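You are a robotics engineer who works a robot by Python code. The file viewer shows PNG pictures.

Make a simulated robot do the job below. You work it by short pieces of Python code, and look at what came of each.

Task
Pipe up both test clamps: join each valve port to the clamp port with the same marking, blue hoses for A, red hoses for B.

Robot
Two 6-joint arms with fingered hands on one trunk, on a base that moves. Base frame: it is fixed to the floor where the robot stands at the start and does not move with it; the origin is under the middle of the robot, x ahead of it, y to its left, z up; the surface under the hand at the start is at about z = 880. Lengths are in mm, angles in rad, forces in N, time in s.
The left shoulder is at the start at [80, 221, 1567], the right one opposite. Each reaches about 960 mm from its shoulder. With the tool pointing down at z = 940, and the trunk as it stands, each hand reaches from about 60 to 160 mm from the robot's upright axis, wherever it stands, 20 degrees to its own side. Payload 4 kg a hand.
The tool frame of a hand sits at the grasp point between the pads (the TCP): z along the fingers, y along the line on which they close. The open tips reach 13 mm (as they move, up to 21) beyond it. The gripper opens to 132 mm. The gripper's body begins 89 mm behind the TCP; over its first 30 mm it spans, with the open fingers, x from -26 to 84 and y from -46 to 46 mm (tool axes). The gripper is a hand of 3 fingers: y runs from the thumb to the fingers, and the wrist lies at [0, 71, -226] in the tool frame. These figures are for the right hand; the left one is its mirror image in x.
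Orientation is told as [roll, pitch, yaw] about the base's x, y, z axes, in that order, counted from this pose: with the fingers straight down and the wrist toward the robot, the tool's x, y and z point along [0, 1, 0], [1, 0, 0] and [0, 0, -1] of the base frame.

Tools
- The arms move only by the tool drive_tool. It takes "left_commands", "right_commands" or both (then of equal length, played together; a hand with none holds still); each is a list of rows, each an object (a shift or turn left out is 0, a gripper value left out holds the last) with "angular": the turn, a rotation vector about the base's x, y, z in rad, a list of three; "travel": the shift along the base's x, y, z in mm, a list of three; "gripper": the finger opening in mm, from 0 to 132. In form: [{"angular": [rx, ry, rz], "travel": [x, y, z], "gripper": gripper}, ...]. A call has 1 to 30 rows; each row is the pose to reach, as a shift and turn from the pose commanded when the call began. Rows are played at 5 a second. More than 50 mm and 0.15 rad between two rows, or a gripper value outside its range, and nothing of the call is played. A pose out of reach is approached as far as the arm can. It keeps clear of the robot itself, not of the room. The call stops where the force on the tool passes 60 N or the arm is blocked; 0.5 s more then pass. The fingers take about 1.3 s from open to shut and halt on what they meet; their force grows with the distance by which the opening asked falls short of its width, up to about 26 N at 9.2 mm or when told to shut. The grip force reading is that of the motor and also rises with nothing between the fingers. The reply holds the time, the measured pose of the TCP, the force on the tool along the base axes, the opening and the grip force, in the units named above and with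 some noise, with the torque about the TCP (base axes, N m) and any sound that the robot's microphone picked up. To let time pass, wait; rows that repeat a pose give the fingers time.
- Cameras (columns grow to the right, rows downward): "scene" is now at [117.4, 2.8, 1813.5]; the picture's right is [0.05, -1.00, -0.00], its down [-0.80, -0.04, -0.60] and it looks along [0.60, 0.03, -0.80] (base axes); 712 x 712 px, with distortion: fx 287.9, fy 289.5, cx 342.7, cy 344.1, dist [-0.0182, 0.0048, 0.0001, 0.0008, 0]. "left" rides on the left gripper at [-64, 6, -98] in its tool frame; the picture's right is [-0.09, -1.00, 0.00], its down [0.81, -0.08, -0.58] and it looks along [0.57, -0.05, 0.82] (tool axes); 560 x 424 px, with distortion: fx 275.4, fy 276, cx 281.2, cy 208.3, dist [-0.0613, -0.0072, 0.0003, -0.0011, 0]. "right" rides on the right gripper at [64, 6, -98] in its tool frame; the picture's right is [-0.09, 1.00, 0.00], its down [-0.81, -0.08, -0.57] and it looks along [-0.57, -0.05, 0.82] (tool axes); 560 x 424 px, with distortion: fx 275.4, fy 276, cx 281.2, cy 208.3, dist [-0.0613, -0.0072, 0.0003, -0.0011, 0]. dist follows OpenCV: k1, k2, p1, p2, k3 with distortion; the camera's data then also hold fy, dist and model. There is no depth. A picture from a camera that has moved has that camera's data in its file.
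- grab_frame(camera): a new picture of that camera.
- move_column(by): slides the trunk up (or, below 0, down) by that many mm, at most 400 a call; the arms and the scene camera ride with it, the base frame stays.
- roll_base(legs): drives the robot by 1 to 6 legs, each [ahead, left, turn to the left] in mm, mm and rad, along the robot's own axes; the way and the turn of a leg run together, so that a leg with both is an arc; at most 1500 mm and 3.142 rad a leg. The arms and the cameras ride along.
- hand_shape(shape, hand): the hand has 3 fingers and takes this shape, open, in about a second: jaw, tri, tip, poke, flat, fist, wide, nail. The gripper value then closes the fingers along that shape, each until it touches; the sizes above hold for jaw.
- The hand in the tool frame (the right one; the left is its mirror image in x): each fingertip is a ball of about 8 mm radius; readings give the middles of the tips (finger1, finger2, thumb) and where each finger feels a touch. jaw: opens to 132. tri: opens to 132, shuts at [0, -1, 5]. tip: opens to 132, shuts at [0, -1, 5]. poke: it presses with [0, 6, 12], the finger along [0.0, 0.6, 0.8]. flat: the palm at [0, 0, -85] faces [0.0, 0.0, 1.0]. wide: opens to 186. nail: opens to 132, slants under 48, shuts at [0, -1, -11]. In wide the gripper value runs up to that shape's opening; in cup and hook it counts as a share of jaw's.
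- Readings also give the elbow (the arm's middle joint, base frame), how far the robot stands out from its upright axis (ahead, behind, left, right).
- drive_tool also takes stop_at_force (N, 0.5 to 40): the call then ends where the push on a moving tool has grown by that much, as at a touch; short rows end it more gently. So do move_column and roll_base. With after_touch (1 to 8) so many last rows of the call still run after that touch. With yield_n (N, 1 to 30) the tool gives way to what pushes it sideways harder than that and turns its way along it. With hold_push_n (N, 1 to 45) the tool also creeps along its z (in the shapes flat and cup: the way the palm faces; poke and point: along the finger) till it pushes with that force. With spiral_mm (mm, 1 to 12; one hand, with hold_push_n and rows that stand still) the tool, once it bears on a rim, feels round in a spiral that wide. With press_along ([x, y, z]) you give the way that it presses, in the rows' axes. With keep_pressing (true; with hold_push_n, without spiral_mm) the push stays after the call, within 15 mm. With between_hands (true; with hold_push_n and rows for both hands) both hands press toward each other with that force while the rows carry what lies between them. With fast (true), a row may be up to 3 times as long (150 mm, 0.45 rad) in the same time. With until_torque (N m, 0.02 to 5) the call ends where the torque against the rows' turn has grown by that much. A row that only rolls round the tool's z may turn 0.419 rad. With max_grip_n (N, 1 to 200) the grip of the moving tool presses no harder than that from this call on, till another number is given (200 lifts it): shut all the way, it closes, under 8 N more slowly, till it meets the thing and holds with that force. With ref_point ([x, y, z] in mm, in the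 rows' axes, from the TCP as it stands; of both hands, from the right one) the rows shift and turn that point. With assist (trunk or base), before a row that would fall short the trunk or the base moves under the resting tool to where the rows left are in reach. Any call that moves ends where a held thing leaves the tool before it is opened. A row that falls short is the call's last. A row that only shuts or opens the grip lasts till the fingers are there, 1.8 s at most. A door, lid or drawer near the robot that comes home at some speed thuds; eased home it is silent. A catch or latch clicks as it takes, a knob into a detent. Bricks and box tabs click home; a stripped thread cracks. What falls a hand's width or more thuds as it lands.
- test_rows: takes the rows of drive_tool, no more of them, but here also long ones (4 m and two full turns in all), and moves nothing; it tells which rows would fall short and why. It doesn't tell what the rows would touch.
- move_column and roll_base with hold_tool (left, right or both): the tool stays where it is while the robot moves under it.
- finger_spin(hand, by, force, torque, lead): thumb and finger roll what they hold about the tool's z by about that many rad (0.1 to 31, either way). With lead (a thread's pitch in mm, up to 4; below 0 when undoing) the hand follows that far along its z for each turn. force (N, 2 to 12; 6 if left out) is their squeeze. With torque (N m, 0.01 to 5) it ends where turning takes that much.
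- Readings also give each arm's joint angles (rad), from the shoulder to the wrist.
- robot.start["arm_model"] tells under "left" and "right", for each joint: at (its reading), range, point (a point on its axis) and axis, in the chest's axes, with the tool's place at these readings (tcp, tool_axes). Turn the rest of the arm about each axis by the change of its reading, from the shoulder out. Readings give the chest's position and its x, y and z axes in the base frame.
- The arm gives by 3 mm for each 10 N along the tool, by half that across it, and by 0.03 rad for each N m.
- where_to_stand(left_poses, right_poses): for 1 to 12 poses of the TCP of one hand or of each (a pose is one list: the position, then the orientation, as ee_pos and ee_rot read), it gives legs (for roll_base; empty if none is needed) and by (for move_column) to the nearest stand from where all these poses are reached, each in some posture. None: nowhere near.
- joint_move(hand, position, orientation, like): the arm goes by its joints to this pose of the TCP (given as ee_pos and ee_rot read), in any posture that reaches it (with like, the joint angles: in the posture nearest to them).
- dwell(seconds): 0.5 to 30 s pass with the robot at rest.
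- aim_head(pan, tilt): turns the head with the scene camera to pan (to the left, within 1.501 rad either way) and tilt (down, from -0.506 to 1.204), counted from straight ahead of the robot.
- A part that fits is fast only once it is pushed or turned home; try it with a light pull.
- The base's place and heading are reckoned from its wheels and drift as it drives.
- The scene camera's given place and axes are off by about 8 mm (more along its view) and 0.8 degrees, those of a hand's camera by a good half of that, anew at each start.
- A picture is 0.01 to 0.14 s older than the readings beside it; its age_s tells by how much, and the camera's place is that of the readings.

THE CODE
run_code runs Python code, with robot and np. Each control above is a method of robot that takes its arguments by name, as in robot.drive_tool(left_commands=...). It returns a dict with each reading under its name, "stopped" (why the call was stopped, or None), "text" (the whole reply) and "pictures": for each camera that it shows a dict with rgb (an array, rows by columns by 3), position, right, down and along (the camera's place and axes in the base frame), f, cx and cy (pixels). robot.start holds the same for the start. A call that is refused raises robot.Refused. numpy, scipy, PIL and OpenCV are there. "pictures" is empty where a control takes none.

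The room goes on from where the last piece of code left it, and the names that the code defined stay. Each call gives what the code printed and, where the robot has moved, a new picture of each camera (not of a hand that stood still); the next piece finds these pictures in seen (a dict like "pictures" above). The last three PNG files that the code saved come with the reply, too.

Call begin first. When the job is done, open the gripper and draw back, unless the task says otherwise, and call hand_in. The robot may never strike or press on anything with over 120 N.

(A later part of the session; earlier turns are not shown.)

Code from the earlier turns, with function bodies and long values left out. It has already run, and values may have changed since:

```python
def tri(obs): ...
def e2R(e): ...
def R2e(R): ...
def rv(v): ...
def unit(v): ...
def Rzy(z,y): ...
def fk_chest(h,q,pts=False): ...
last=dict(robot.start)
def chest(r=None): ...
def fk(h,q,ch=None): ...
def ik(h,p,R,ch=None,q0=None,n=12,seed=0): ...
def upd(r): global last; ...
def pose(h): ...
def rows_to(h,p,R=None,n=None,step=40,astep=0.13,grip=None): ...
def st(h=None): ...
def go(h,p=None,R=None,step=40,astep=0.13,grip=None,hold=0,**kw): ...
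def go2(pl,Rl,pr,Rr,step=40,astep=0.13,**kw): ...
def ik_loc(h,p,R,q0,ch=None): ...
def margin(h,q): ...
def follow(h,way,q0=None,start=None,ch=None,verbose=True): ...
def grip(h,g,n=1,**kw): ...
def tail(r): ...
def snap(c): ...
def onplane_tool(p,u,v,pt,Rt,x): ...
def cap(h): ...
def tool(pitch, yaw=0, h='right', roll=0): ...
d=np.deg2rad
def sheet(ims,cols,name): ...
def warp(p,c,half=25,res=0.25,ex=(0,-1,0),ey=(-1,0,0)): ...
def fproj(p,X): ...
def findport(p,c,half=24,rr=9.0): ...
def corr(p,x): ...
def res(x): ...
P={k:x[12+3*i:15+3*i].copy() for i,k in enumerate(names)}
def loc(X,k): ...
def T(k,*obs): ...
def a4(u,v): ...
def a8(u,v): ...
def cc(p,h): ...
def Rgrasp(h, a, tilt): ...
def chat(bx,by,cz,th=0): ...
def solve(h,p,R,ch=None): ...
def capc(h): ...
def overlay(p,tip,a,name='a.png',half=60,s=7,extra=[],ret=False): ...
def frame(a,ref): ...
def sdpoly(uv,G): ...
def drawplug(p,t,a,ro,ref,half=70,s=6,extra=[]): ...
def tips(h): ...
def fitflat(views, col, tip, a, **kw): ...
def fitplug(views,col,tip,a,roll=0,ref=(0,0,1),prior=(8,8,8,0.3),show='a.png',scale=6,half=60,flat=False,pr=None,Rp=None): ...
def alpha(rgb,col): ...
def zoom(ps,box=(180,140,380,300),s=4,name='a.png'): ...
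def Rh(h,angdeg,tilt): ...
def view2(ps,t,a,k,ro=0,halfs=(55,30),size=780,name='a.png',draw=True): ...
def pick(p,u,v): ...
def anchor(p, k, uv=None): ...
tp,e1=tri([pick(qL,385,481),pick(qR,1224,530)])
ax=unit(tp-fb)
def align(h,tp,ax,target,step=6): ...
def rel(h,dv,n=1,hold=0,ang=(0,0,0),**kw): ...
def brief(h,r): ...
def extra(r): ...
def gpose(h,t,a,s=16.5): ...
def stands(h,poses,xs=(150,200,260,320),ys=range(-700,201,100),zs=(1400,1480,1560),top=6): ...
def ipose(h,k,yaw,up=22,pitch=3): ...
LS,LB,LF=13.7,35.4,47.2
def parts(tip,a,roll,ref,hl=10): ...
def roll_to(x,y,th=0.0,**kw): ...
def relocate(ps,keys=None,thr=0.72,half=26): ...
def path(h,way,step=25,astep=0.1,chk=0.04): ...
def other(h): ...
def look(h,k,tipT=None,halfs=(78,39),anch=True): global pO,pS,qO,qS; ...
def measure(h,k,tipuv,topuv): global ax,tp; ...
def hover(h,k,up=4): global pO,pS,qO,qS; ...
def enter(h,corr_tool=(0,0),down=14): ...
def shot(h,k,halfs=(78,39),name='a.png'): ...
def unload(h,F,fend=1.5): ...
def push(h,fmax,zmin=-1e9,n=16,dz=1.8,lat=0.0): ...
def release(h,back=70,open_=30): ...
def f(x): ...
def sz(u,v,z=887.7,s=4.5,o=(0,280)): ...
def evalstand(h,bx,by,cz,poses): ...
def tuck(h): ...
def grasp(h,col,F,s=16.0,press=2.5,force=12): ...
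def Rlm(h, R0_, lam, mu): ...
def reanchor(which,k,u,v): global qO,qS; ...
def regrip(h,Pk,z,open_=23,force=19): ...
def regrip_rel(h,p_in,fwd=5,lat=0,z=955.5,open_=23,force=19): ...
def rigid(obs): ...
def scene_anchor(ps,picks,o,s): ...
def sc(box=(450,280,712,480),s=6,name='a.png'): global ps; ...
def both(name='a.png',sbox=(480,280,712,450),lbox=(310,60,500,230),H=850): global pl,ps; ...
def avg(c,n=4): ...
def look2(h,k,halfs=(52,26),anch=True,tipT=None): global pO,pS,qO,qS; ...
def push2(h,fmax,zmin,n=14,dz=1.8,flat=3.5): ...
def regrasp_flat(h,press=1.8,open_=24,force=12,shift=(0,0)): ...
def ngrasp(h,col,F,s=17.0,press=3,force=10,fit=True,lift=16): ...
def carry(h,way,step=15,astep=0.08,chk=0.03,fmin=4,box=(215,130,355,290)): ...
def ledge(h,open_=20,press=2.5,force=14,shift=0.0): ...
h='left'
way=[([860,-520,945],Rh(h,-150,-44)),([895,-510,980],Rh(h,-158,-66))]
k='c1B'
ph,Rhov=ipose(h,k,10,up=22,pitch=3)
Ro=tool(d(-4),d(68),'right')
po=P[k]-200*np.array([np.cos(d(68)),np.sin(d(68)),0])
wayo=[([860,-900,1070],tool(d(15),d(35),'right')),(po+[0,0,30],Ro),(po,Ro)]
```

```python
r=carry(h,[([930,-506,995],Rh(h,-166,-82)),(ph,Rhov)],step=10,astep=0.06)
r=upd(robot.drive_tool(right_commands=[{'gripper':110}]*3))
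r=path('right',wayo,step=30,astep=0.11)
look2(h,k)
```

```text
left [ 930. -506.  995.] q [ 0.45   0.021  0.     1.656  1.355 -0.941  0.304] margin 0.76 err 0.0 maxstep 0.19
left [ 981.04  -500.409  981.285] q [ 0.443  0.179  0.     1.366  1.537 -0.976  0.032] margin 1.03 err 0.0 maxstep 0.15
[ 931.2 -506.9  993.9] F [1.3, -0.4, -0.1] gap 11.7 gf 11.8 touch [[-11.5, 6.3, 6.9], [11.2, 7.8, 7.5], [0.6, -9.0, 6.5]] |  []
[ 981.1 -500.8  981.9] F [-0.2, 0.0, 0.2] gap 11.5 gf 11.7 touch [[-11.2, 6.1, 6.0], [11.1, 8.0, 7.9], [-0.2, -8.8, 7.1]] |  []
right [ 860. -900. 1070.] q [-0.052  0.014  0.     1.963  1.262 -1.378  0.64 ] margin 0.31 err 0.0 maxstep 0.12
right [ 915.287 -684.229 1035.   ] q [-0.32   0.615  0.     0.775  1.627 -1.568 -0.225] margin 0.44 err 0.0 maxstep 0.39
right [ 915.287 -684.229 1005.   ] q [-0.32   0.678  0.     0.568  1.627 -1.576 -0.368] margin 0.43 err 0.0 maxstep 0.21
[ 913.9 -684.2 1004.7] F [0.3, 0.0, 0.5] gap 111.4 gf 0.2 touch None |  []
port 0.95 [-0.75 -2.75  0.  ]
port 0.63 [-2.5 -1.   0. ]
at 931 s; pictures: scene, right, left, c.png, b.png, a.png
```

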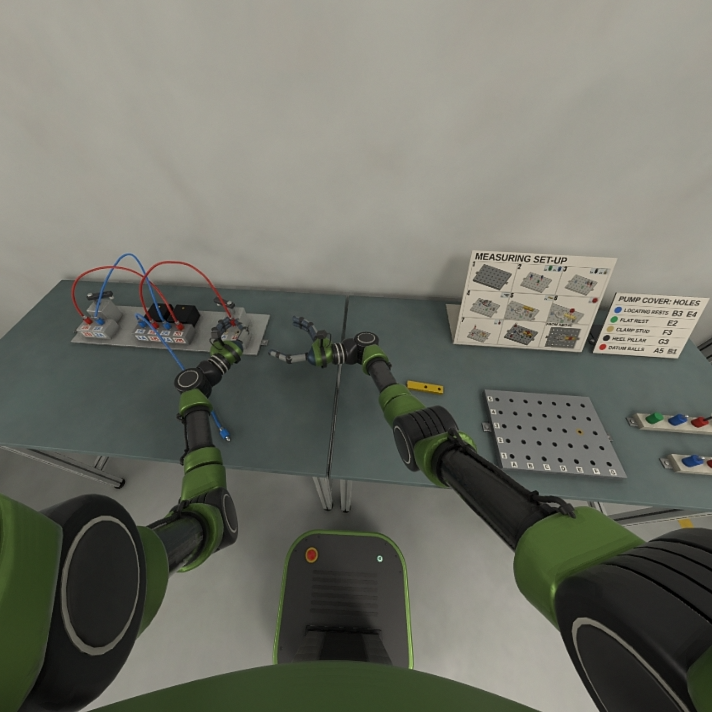

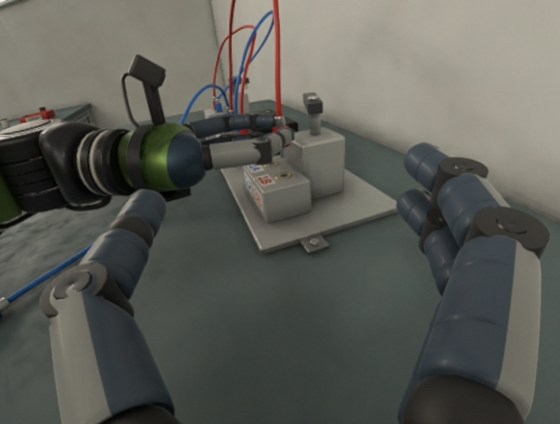

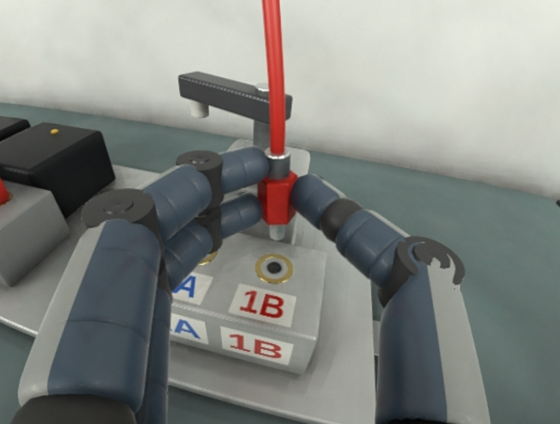

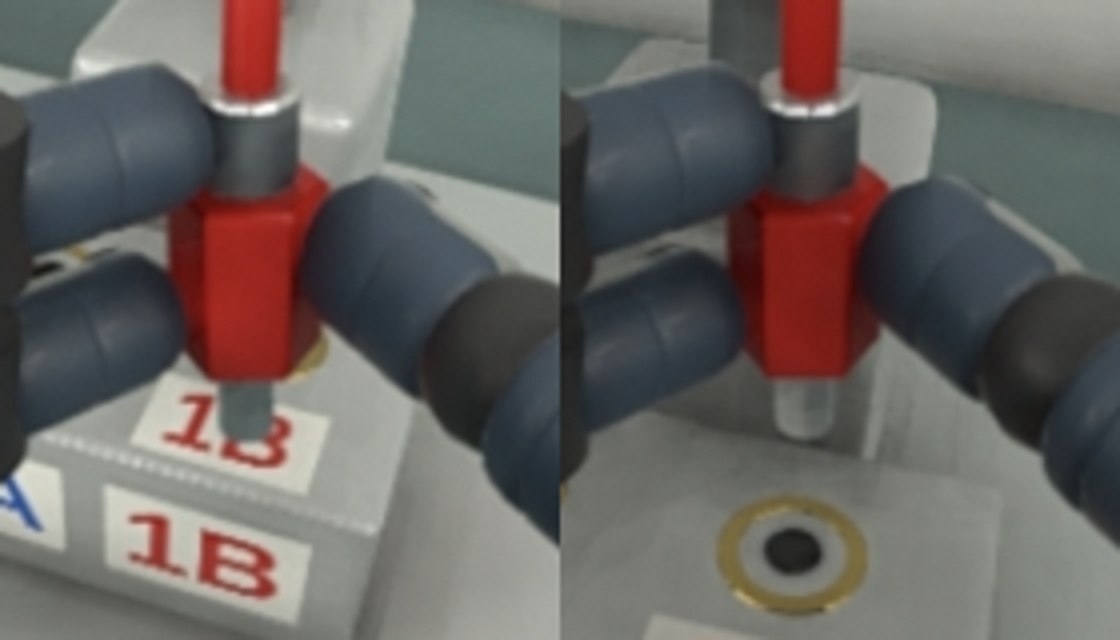

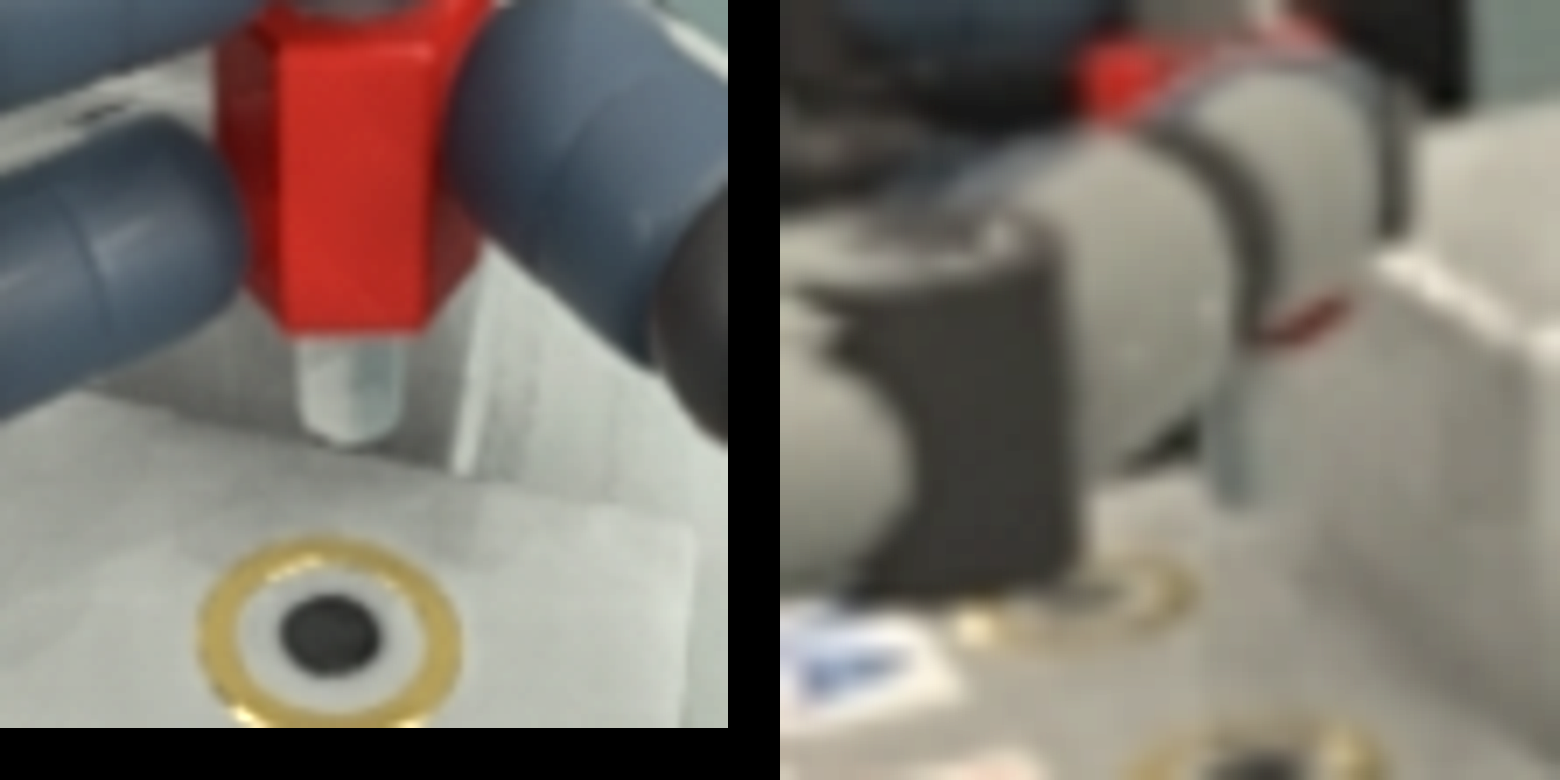

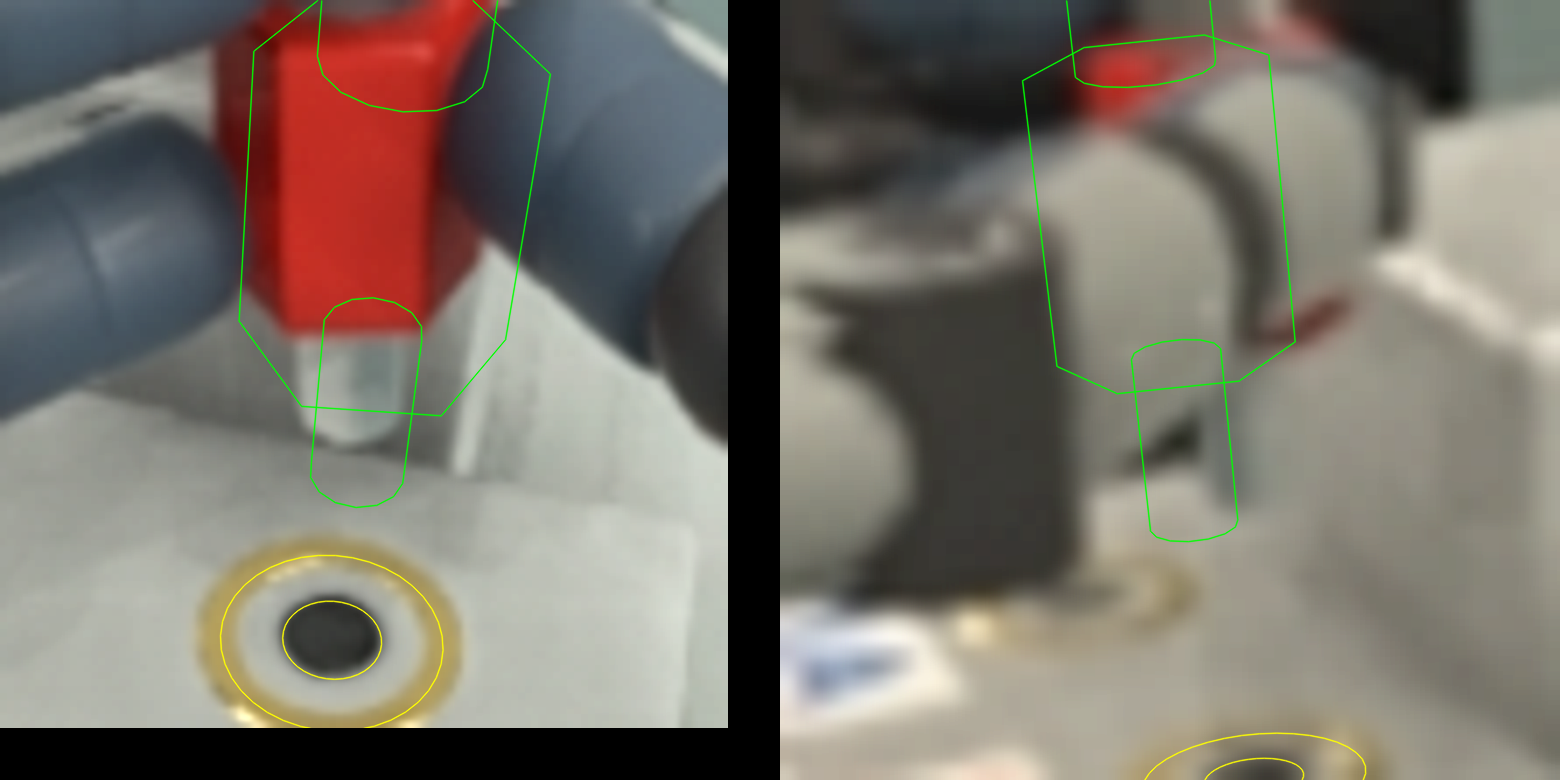

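```python
print(last['right_elbow'])
r=rel(h,[-2,-2,-10],n=3); brief(h,r)
look2(h,k,halfs=(65,32),tipT=np.array([24,0,10.]))
```

```text
[593.5, -1022.9, 1121.6]
[ 977.6 -502.8  972. ] F [0.0, 0.0, -0.7] gap 11.3 gf 12.2 touch [[-11.7, 6.2, 7.3], [11.1, 8.0, 6.9], [0.0, -8.9, 6.8]] |  []
port 0.93 [-1.5 -2.   0. ]
port 0.63 [-2.5 -1.   0. ]
at 934 s; pictures: scene, left, b.png, a.png
```

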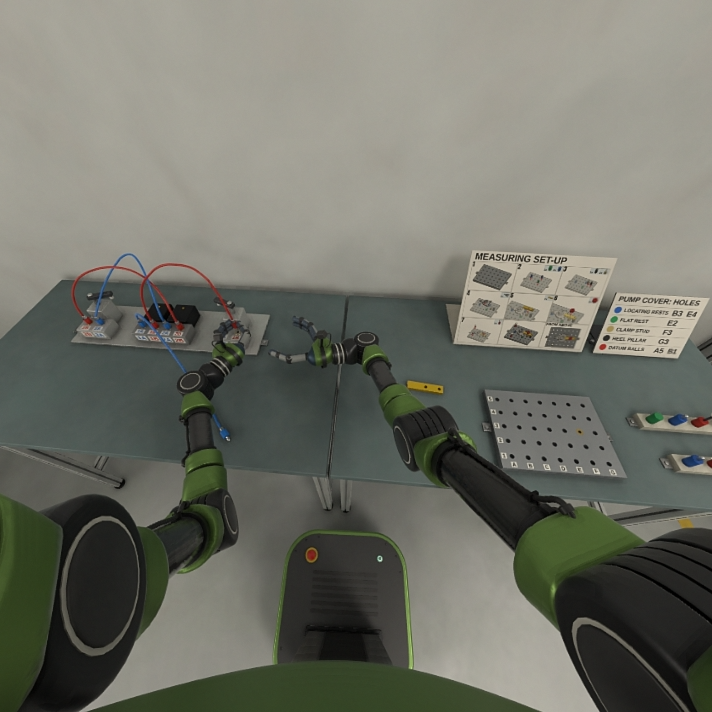

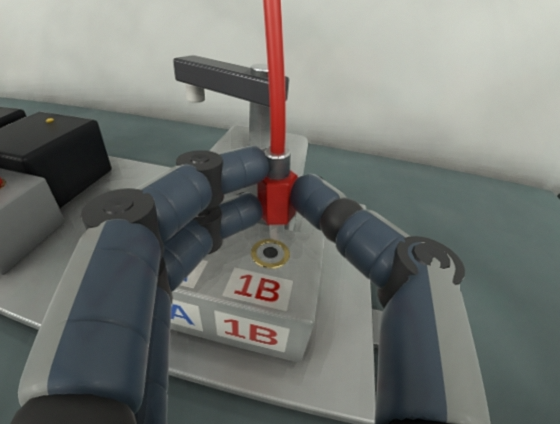

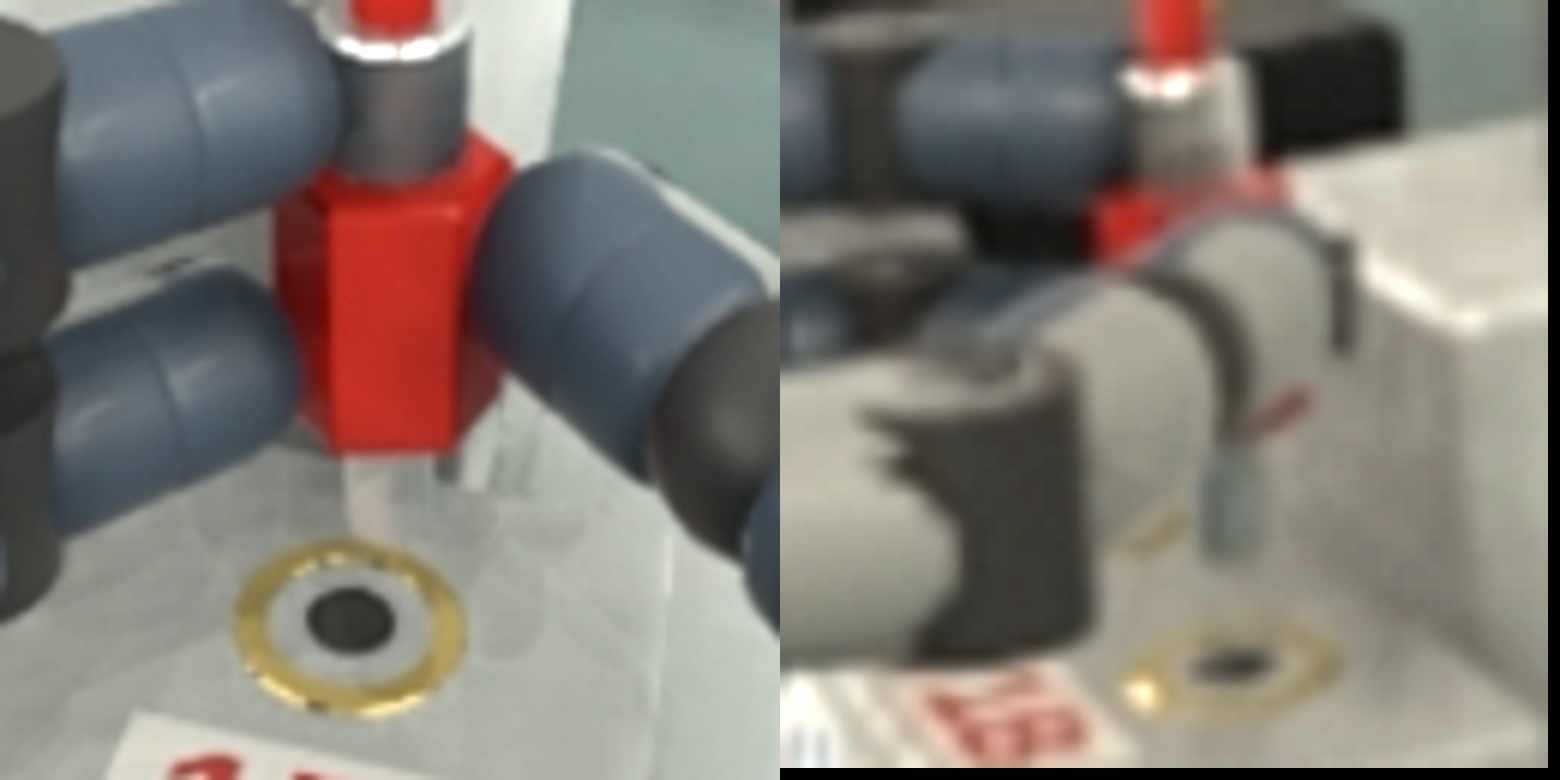

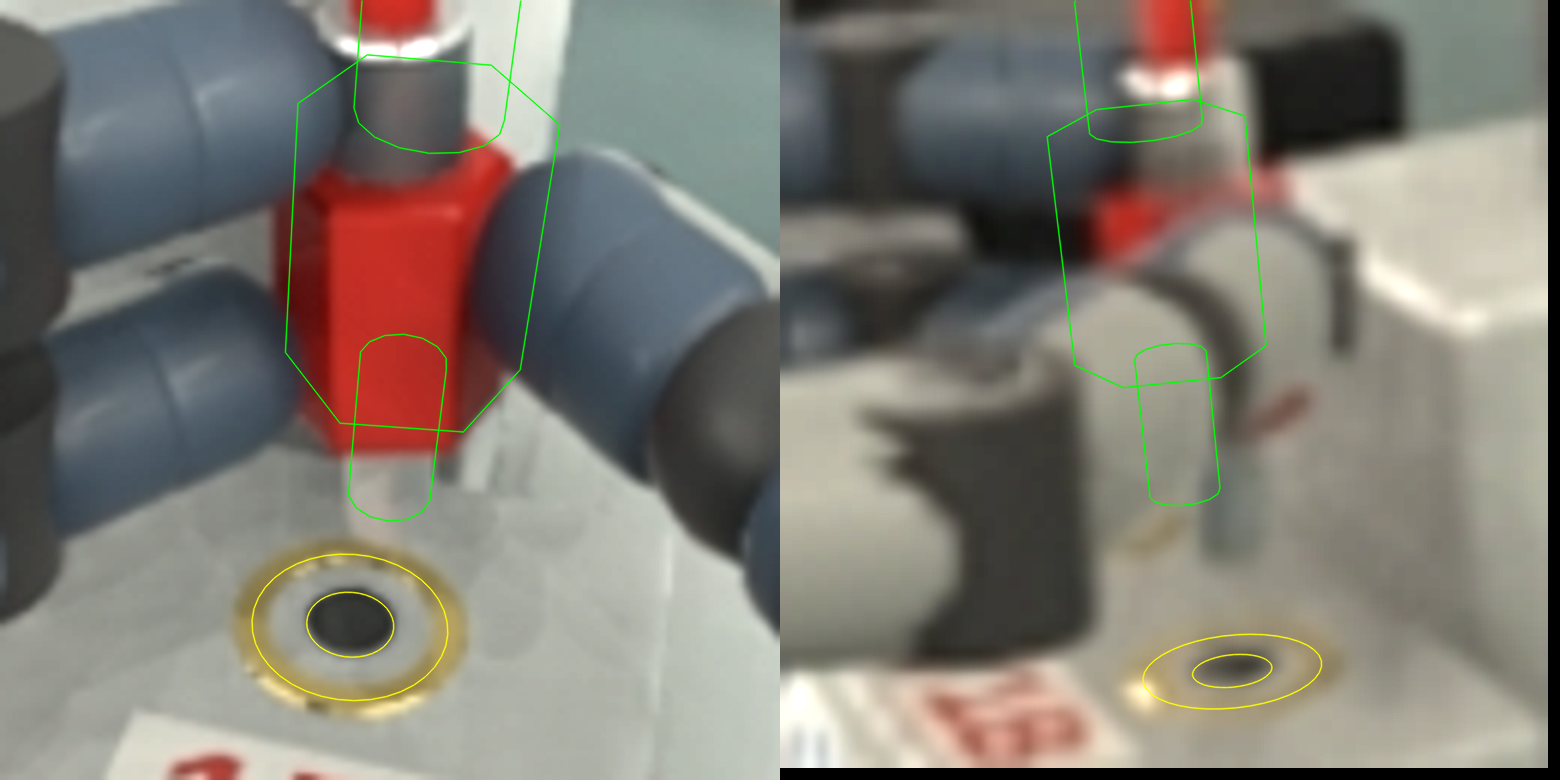

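```python
reanchor('S',k,1232,665); reanchor('O',k,350,621)
tT=measure(h,k,[(388,519),(1238,550)],[(393,12),(1183,72)])
print(pose(h))
```

```text
tip-port [ 0.89  -2.392 12.841] [0.1, 0.1] len 46.7 [0.7, 0.7] axis [-0.02  -0.076 -0.997] tool [31.657 -0.442 15.273] [ 0.997 -0.072  0.019]
(array([ 977.6, -503. ,  972. ]), array([[-0.051, -0.165,  0.985],
       [-0.009,  0.986,  0.165],
       [-0.999, -0.   , -0.052]]))
at 934 s; pictures: none, as the robot has not moved
```

```python
r=align(h,tp,ax,P[k]+[0,0,4]); brief(h,r)
look2(h,k,halfs=(65,32),tipT=np.array([24,0,12.]))
```

```text
>> None | left_touch: [[-10.8, 6.1, 7.3], [11.2, 7.6, 6.9], [-0.3, -9.2, 7.0]]
[ 977.4 -503.5  963.1] F [-0.7, -1.1, -1.0] gap 11.3 gf 12.5 touch [[-10.8, 6.1, 7.3], [11.2, 7.6, 6.9], [-0.3, -9.2, 7.0]] |  []
port 0.82 [-0.75 -2.    0.  ]
port 0.57 [-2.5 -1.5  0. ]
at 935 s; pictures: scene, left, b.png, a.png
```

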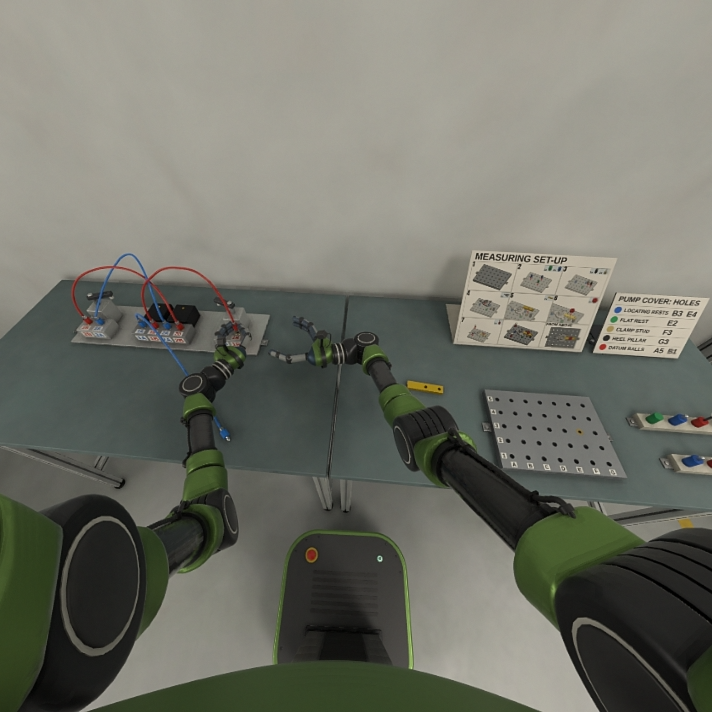

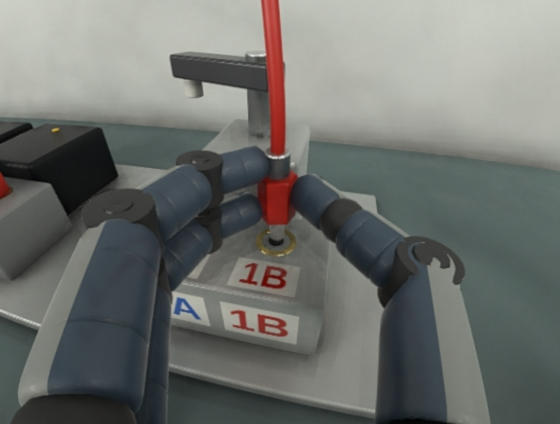

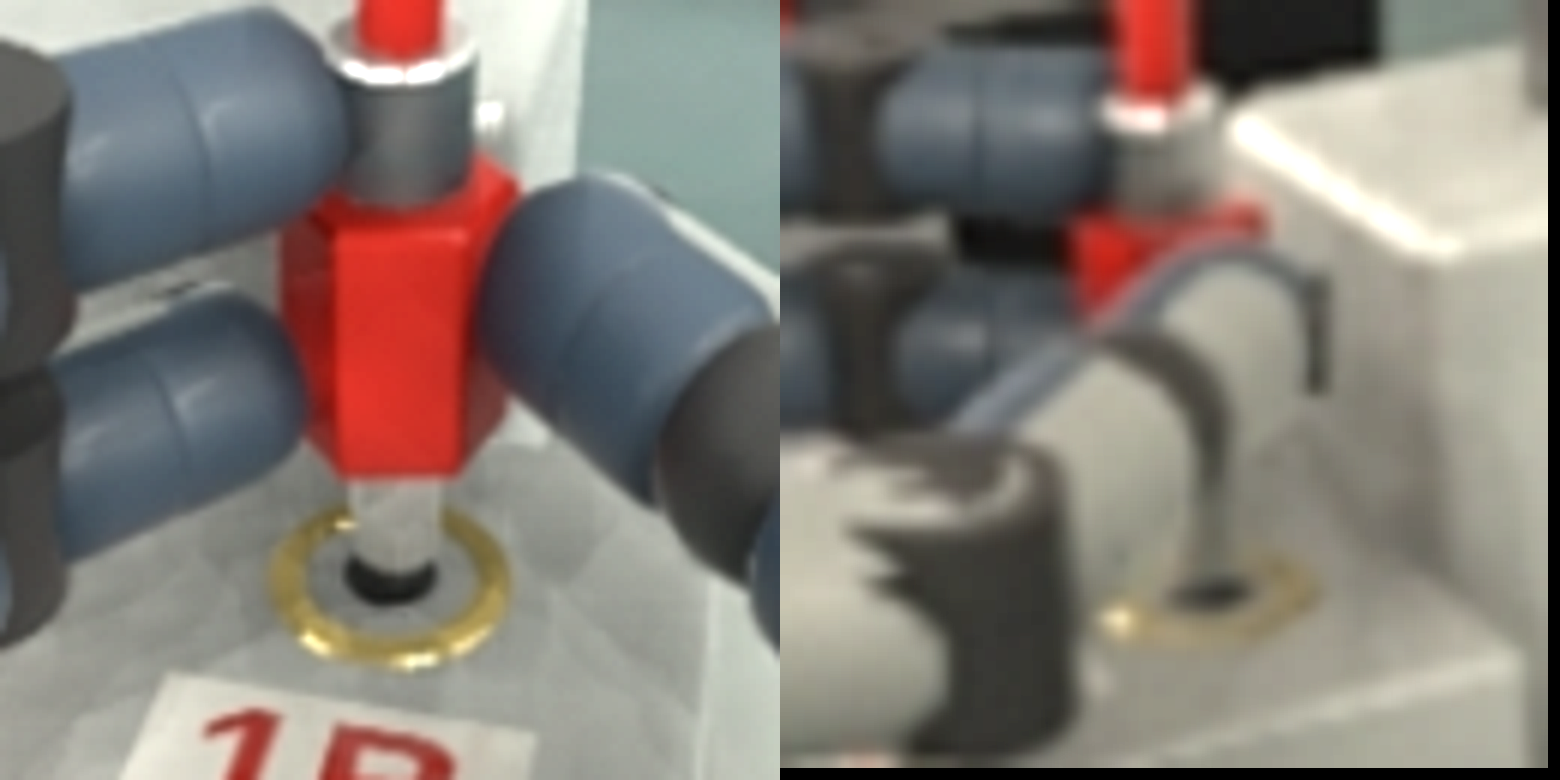

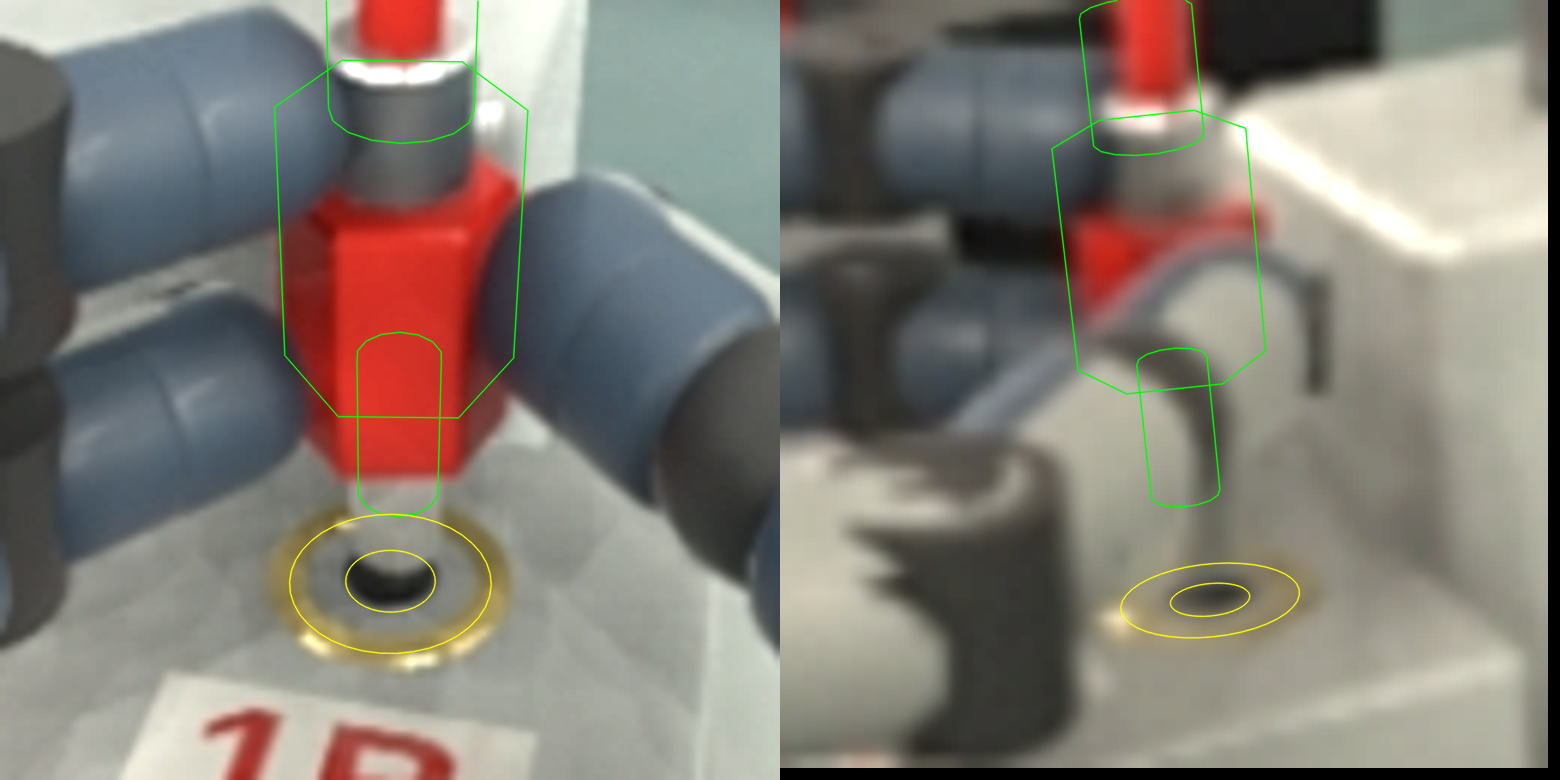

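```python
r=enter(h,(0.4,0.3),14)
shot(h,k,halfs=(65,32))
```

```text
[ 976.9 -502.   963.1] F [0.0, -0.4, -0.4] gap 11.3 gf 11.6 touch [[-11.3, 6.7, 6.4], [10.7, 7.7, 7.5], [-0.8, -8.6, 7.0]] |  []
[ 978.2 -503.4  955.4] F [-1.4, -0.2, 1.6] gap 11.3 gf 11.9 touch [[-10.8, 5.8, 5.9], [10.7, 8.1, 7.8], [0.3, -8.8, 6.9]] | stopped in row 10 (left hand): the force on the tool changed by as muc []
went down 7.7000000000000455
at 938 s; pictures: scene, left, a.png
```

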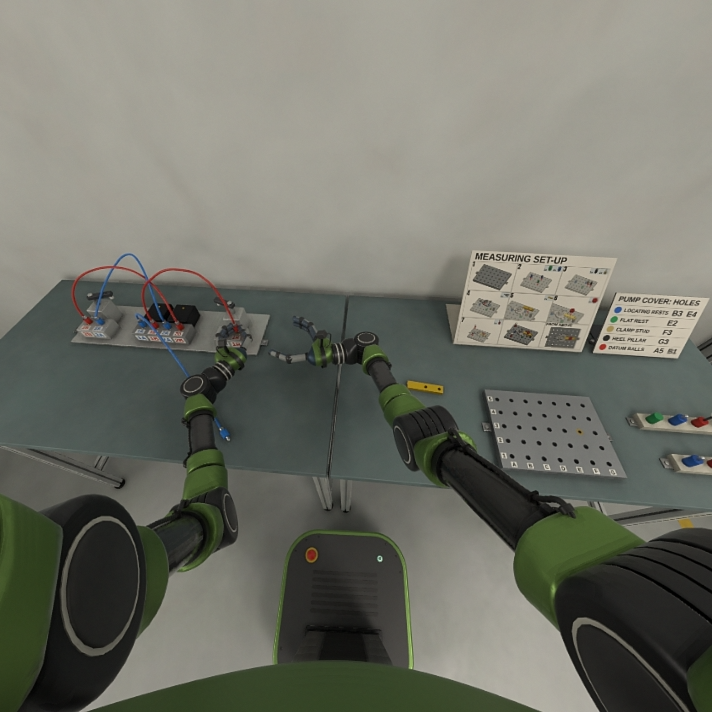

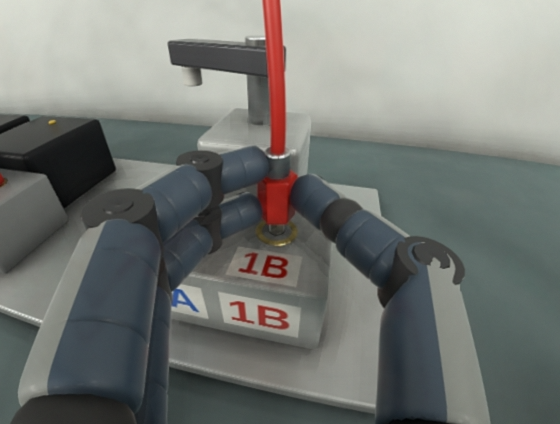

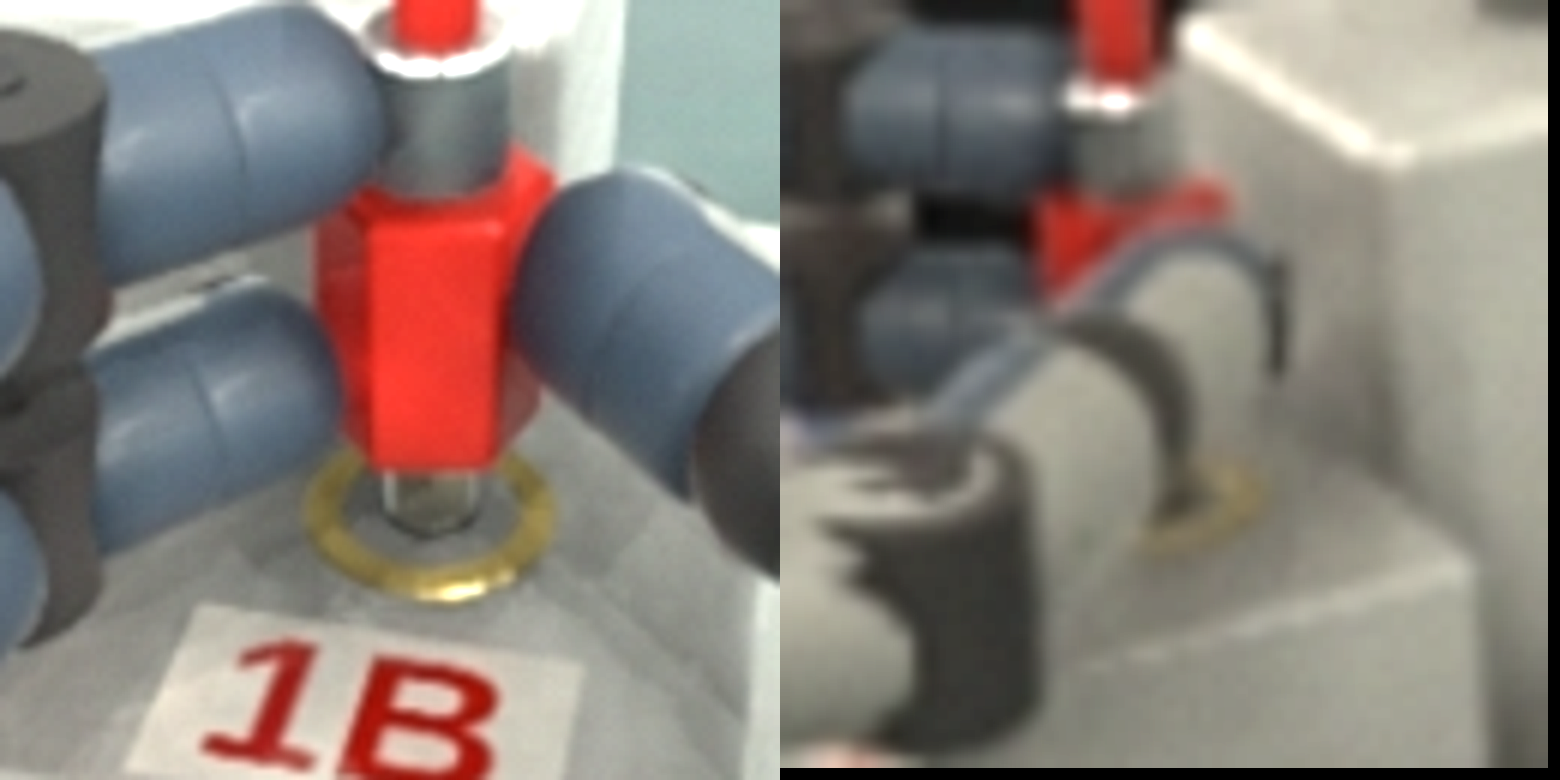

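```python
heard,F=push(h,12,zmin=947.5); print(heard,F)
shot(h,k,halfs=(65,32))
```

```text
[ 978.  -503.5  955.3] F [-0.09, 0.48, 2.49] gap 11.2 gf 12.4 touch [[-11.6, 6.0, 6.6], [10.3, 7.8, 7.6], [-0.4, -8.8, 7.2]] |  []
[ 977.3 -503.4  952.4] F [-0.38, -1.01, 4.36] gap 11.2 gf 12.0 touch [[-11.1, 5.7, 6.4], [11.3, 8.3, 7.9], [-0.4, -9.3, 6.2]] |  []
[ 978.6 -502.5  951.8] F [-0.13, 0.54, 3.46] gap 11.2 gf 12.1 touch [[-12.0, 6.1, 6.1], [11.2, 8.4, 7.6], [-0.2, -8.7, 7.6]] |  []
[ 977.7 -503.3  950.2] F [-0.36, 0.41, 5.42] gap 11.3 gf 12.3 touch [[-11.0, 7.3, 6.3], [11.7, 7.8, 8.4], [0.1, -9.2, 7.4]] |  []
[ 978.6 -503.9  950.1] F [-0.82, -0.67, 6.8] gap 11.3 gf 12.3 touch [[-10.5, 6.9, 6.0], [11.3, 8.0, 8.5], [-0.3, -9.4, 7.2]] |  []
[ 977.8 -502.9  949.6] F [-1.03, -0.23, 9.03] gap 11.4 gf 12.1 touch [[-9.3, 7.1, 5.5], [11.0, 7.3, 8.3], [0.4, -8.2, 7.3]] |  []
[ 978.3 -503.2  948. ] F [-1.3, -0.87, 11.04] gap 11.4 gf 11.4 touch [[-9.7, 6.8, 7.2], [11.1, 8.2, 8.4], [0.9, -9.1, 5.7]] |  []
[ 977.8 -502.5  948.6] F [-2.13, 0.6, 12.53] gap 11.2 gf 12.1 touch [[-8.7, 7.4, 6.4], [12.0, 8.7, 7.9], [0.7, -8.0, 6.0]] |  []
False [-2.13  0.6  12.53]
at 944 s; pictures: scene, left, a.png
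```

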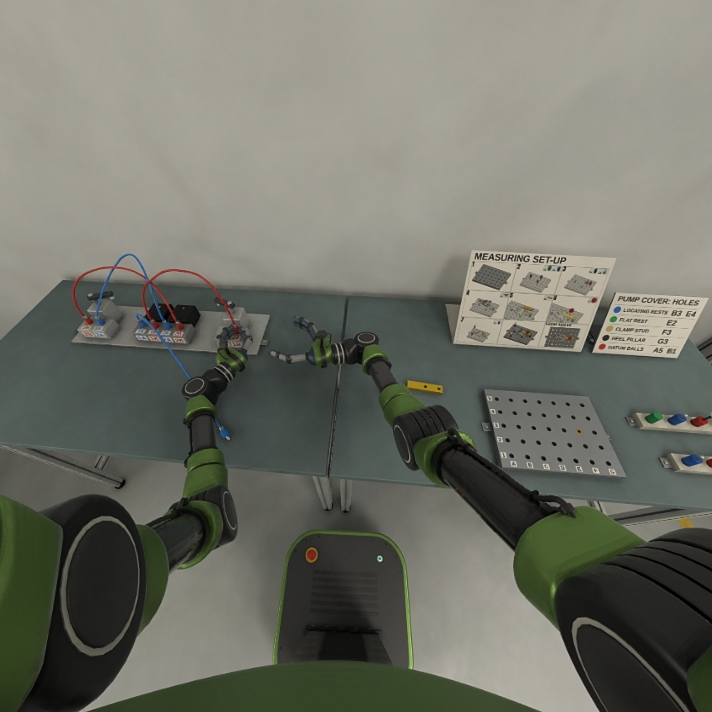

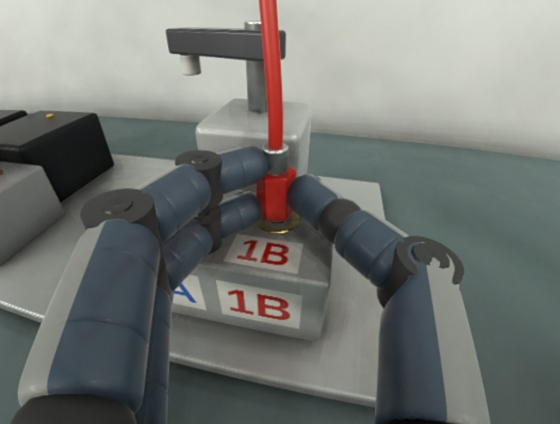

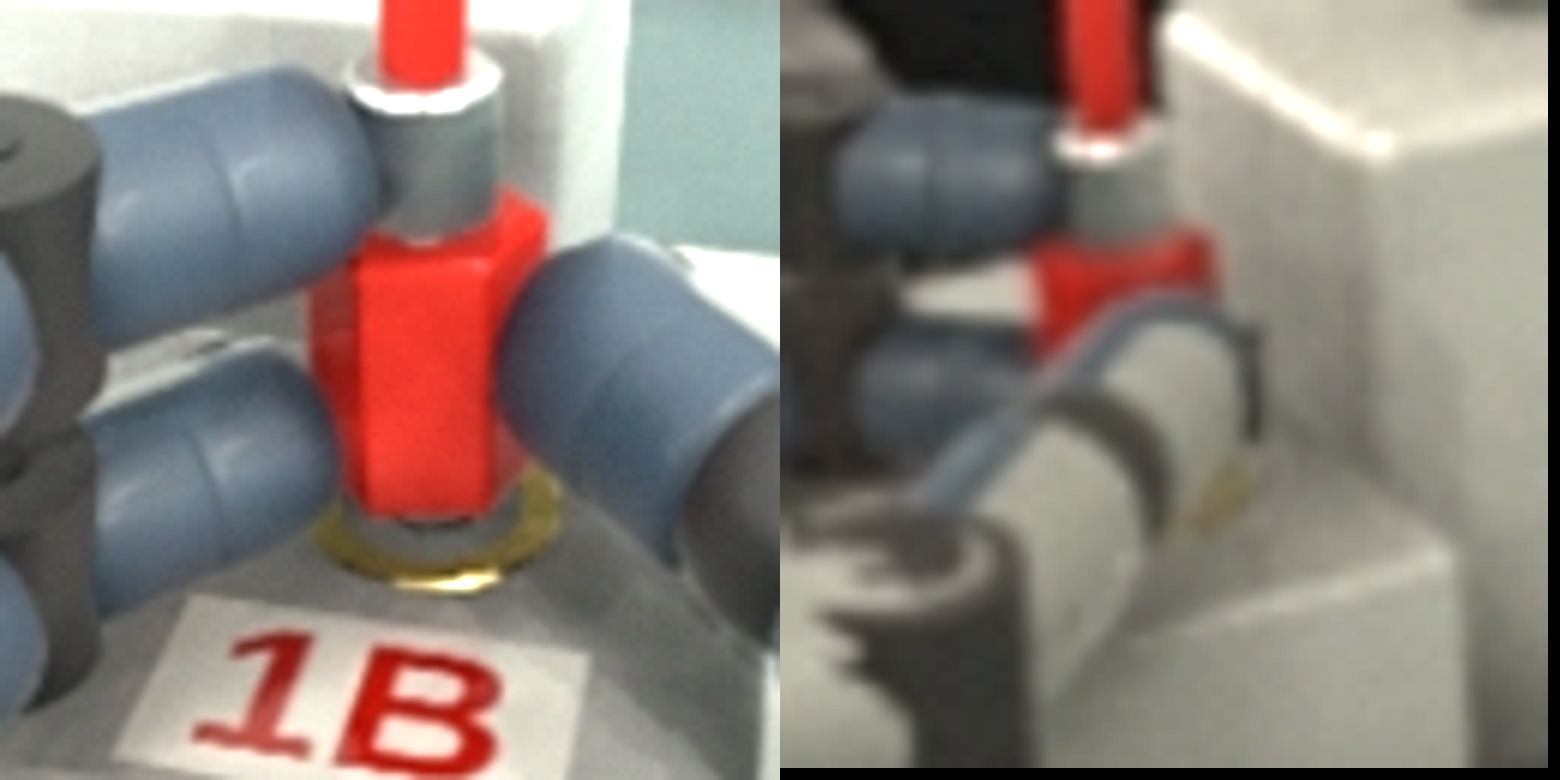

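```python
print(LS,LB,LF)
F=unload(h,F)
pt,Rt=pose(h); portT=Rt.T@(P[k]-pt); print('port in tool',portT,pt)
r=upd(robot.drive_tool(left_commands=[{'gripper':g_} for g_ in (18,23,26)])); brief(h,r)
shot(h,k,halfs=(65,32))
```

```text
13.7 35.4 47.2
[ 977.7 -502.7  948.7] F [-2.01, 0.28, 9.05] gap 10.2 gf 11.5 touch [[-9.1, 7.2, 7.2], [11.5, 8.5, 8.1], [0.8, -8.6, 7.1]] |  []
[ 977.4 -502.6  949.1] F [-0.89, -0.48, 4.38] gap 10.1 gf 12.9 touch [[-10.3, 6.5, 7.0], [10.8, 8.2, 8.0], [1.4, -7.9, 7.0]] |  []
[ 977.2 -502.9  948.2] F [-0.22, 0.14, 1.56] gap 10.1 gf 11.9 touch [[-9.7, 7.5, 6.8], [10.7, 7.9, 7.6], [0.1, -8.2, 7.0]] |  []
[ 977.  -502.6  948.5] F [-0.45, -1.11, -0.71] gap 9.9 gf 12.2 touch [[-10.5, 6.4, 7.6], [11.4, 7.4, 8.1], [-0.3, -7.7, 7.6]] |  []
port in tool [21.471 -0.012 14.173] [ 977.  -502.6  948.5]
[ 976.  -501.2  949.3] F [-0.14, -0.45, -0.35] gap 25.3 gf 0.1 touch None |  []
at 949 s; pictures: scene, left, a.png
```

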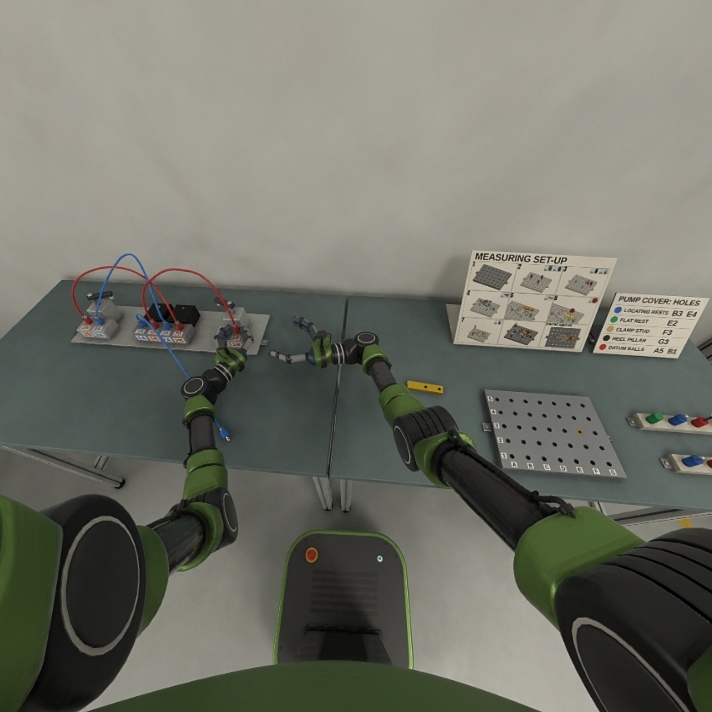

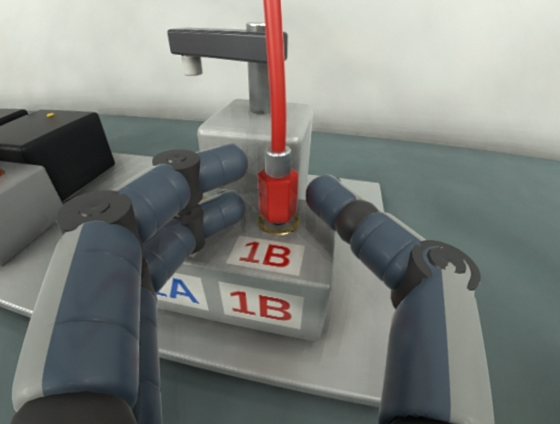

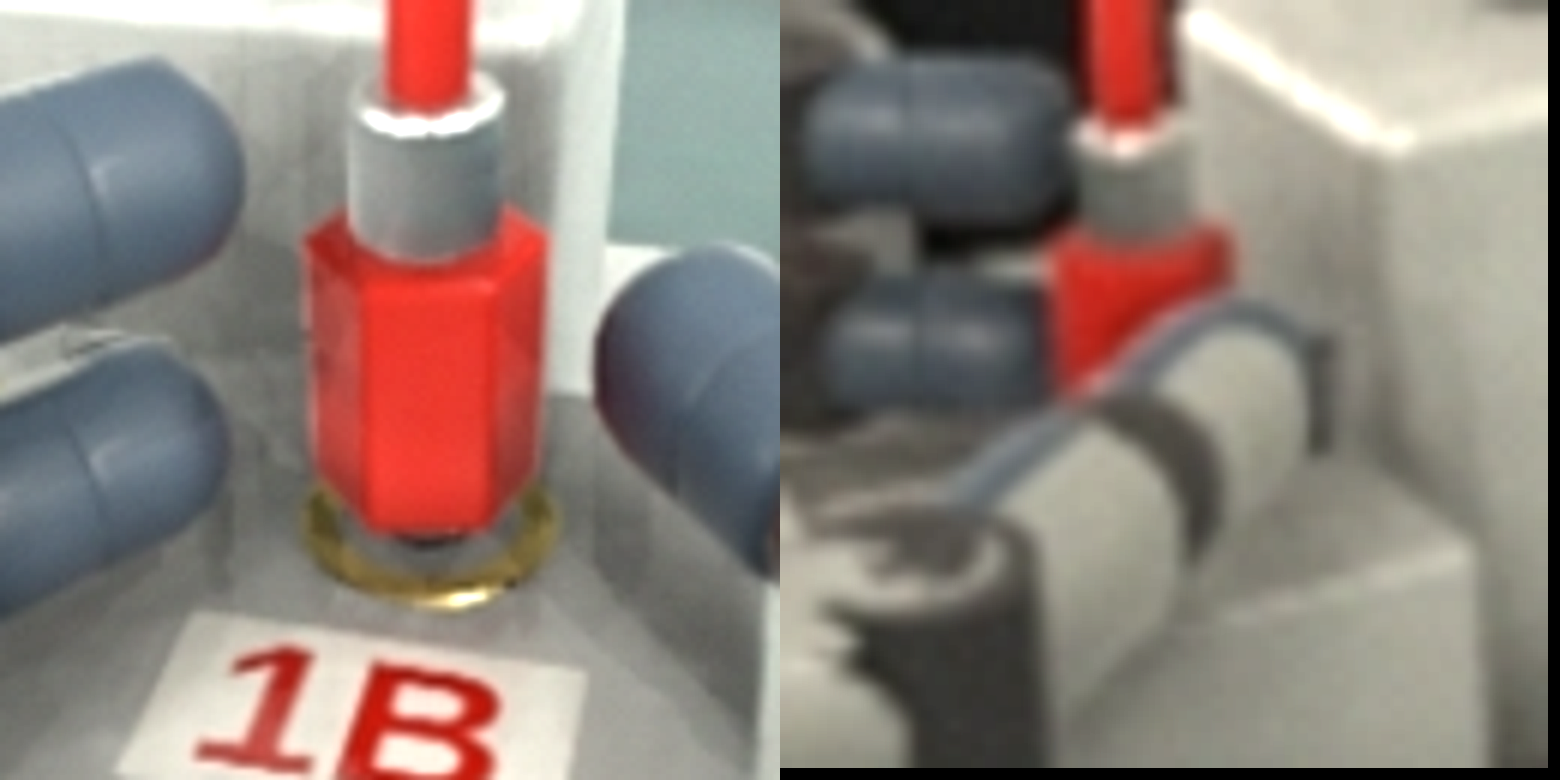

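```python
Rn=tool(d(3),d(10),h); zh=unit(Rn[:,2]*[1,1,0]); yh=Rn[:,1]
pn=P[k]-zh*8.2+yh*0.3; pn[2]=956.5
print(pn, Rn.T@(P[k]-pn))
r=go(h,pn,Rn,step=5,astep=0.04); brief(h,r)
r=upd(robot.drive_tool(left_commands=[{'gripper':g_} for g_ in (20,15,0,0,0)],max_grip_n=19)); brief(h,r); print(last['left_fingertips'])
shot(h,k,halfs=(65,32))
```

```text
[ 982.081 -499.92   956.5  ] [29.276 -0.3    9.746]
[ 984.3 -500.3  956. ] F [0.5, -0.2, 0.3] gap 25.7 gf 0.0 touch None |  []
[ 983.2 -502.   957.2] F [1.05, -1.23, 0.14] gap 18.5 gf 18.7 touch [[-9.0, 6.1, 1.8], [10.2, 9.6, 1.6], [0.4, -8.0, 0.8]] |  []
[[-11.9, 11.7, 2.2], [11.5, 14.1, 4.7], [0.4, -13.6, 3.2]]
at 951 s; pictures: scene, left, a.png
```

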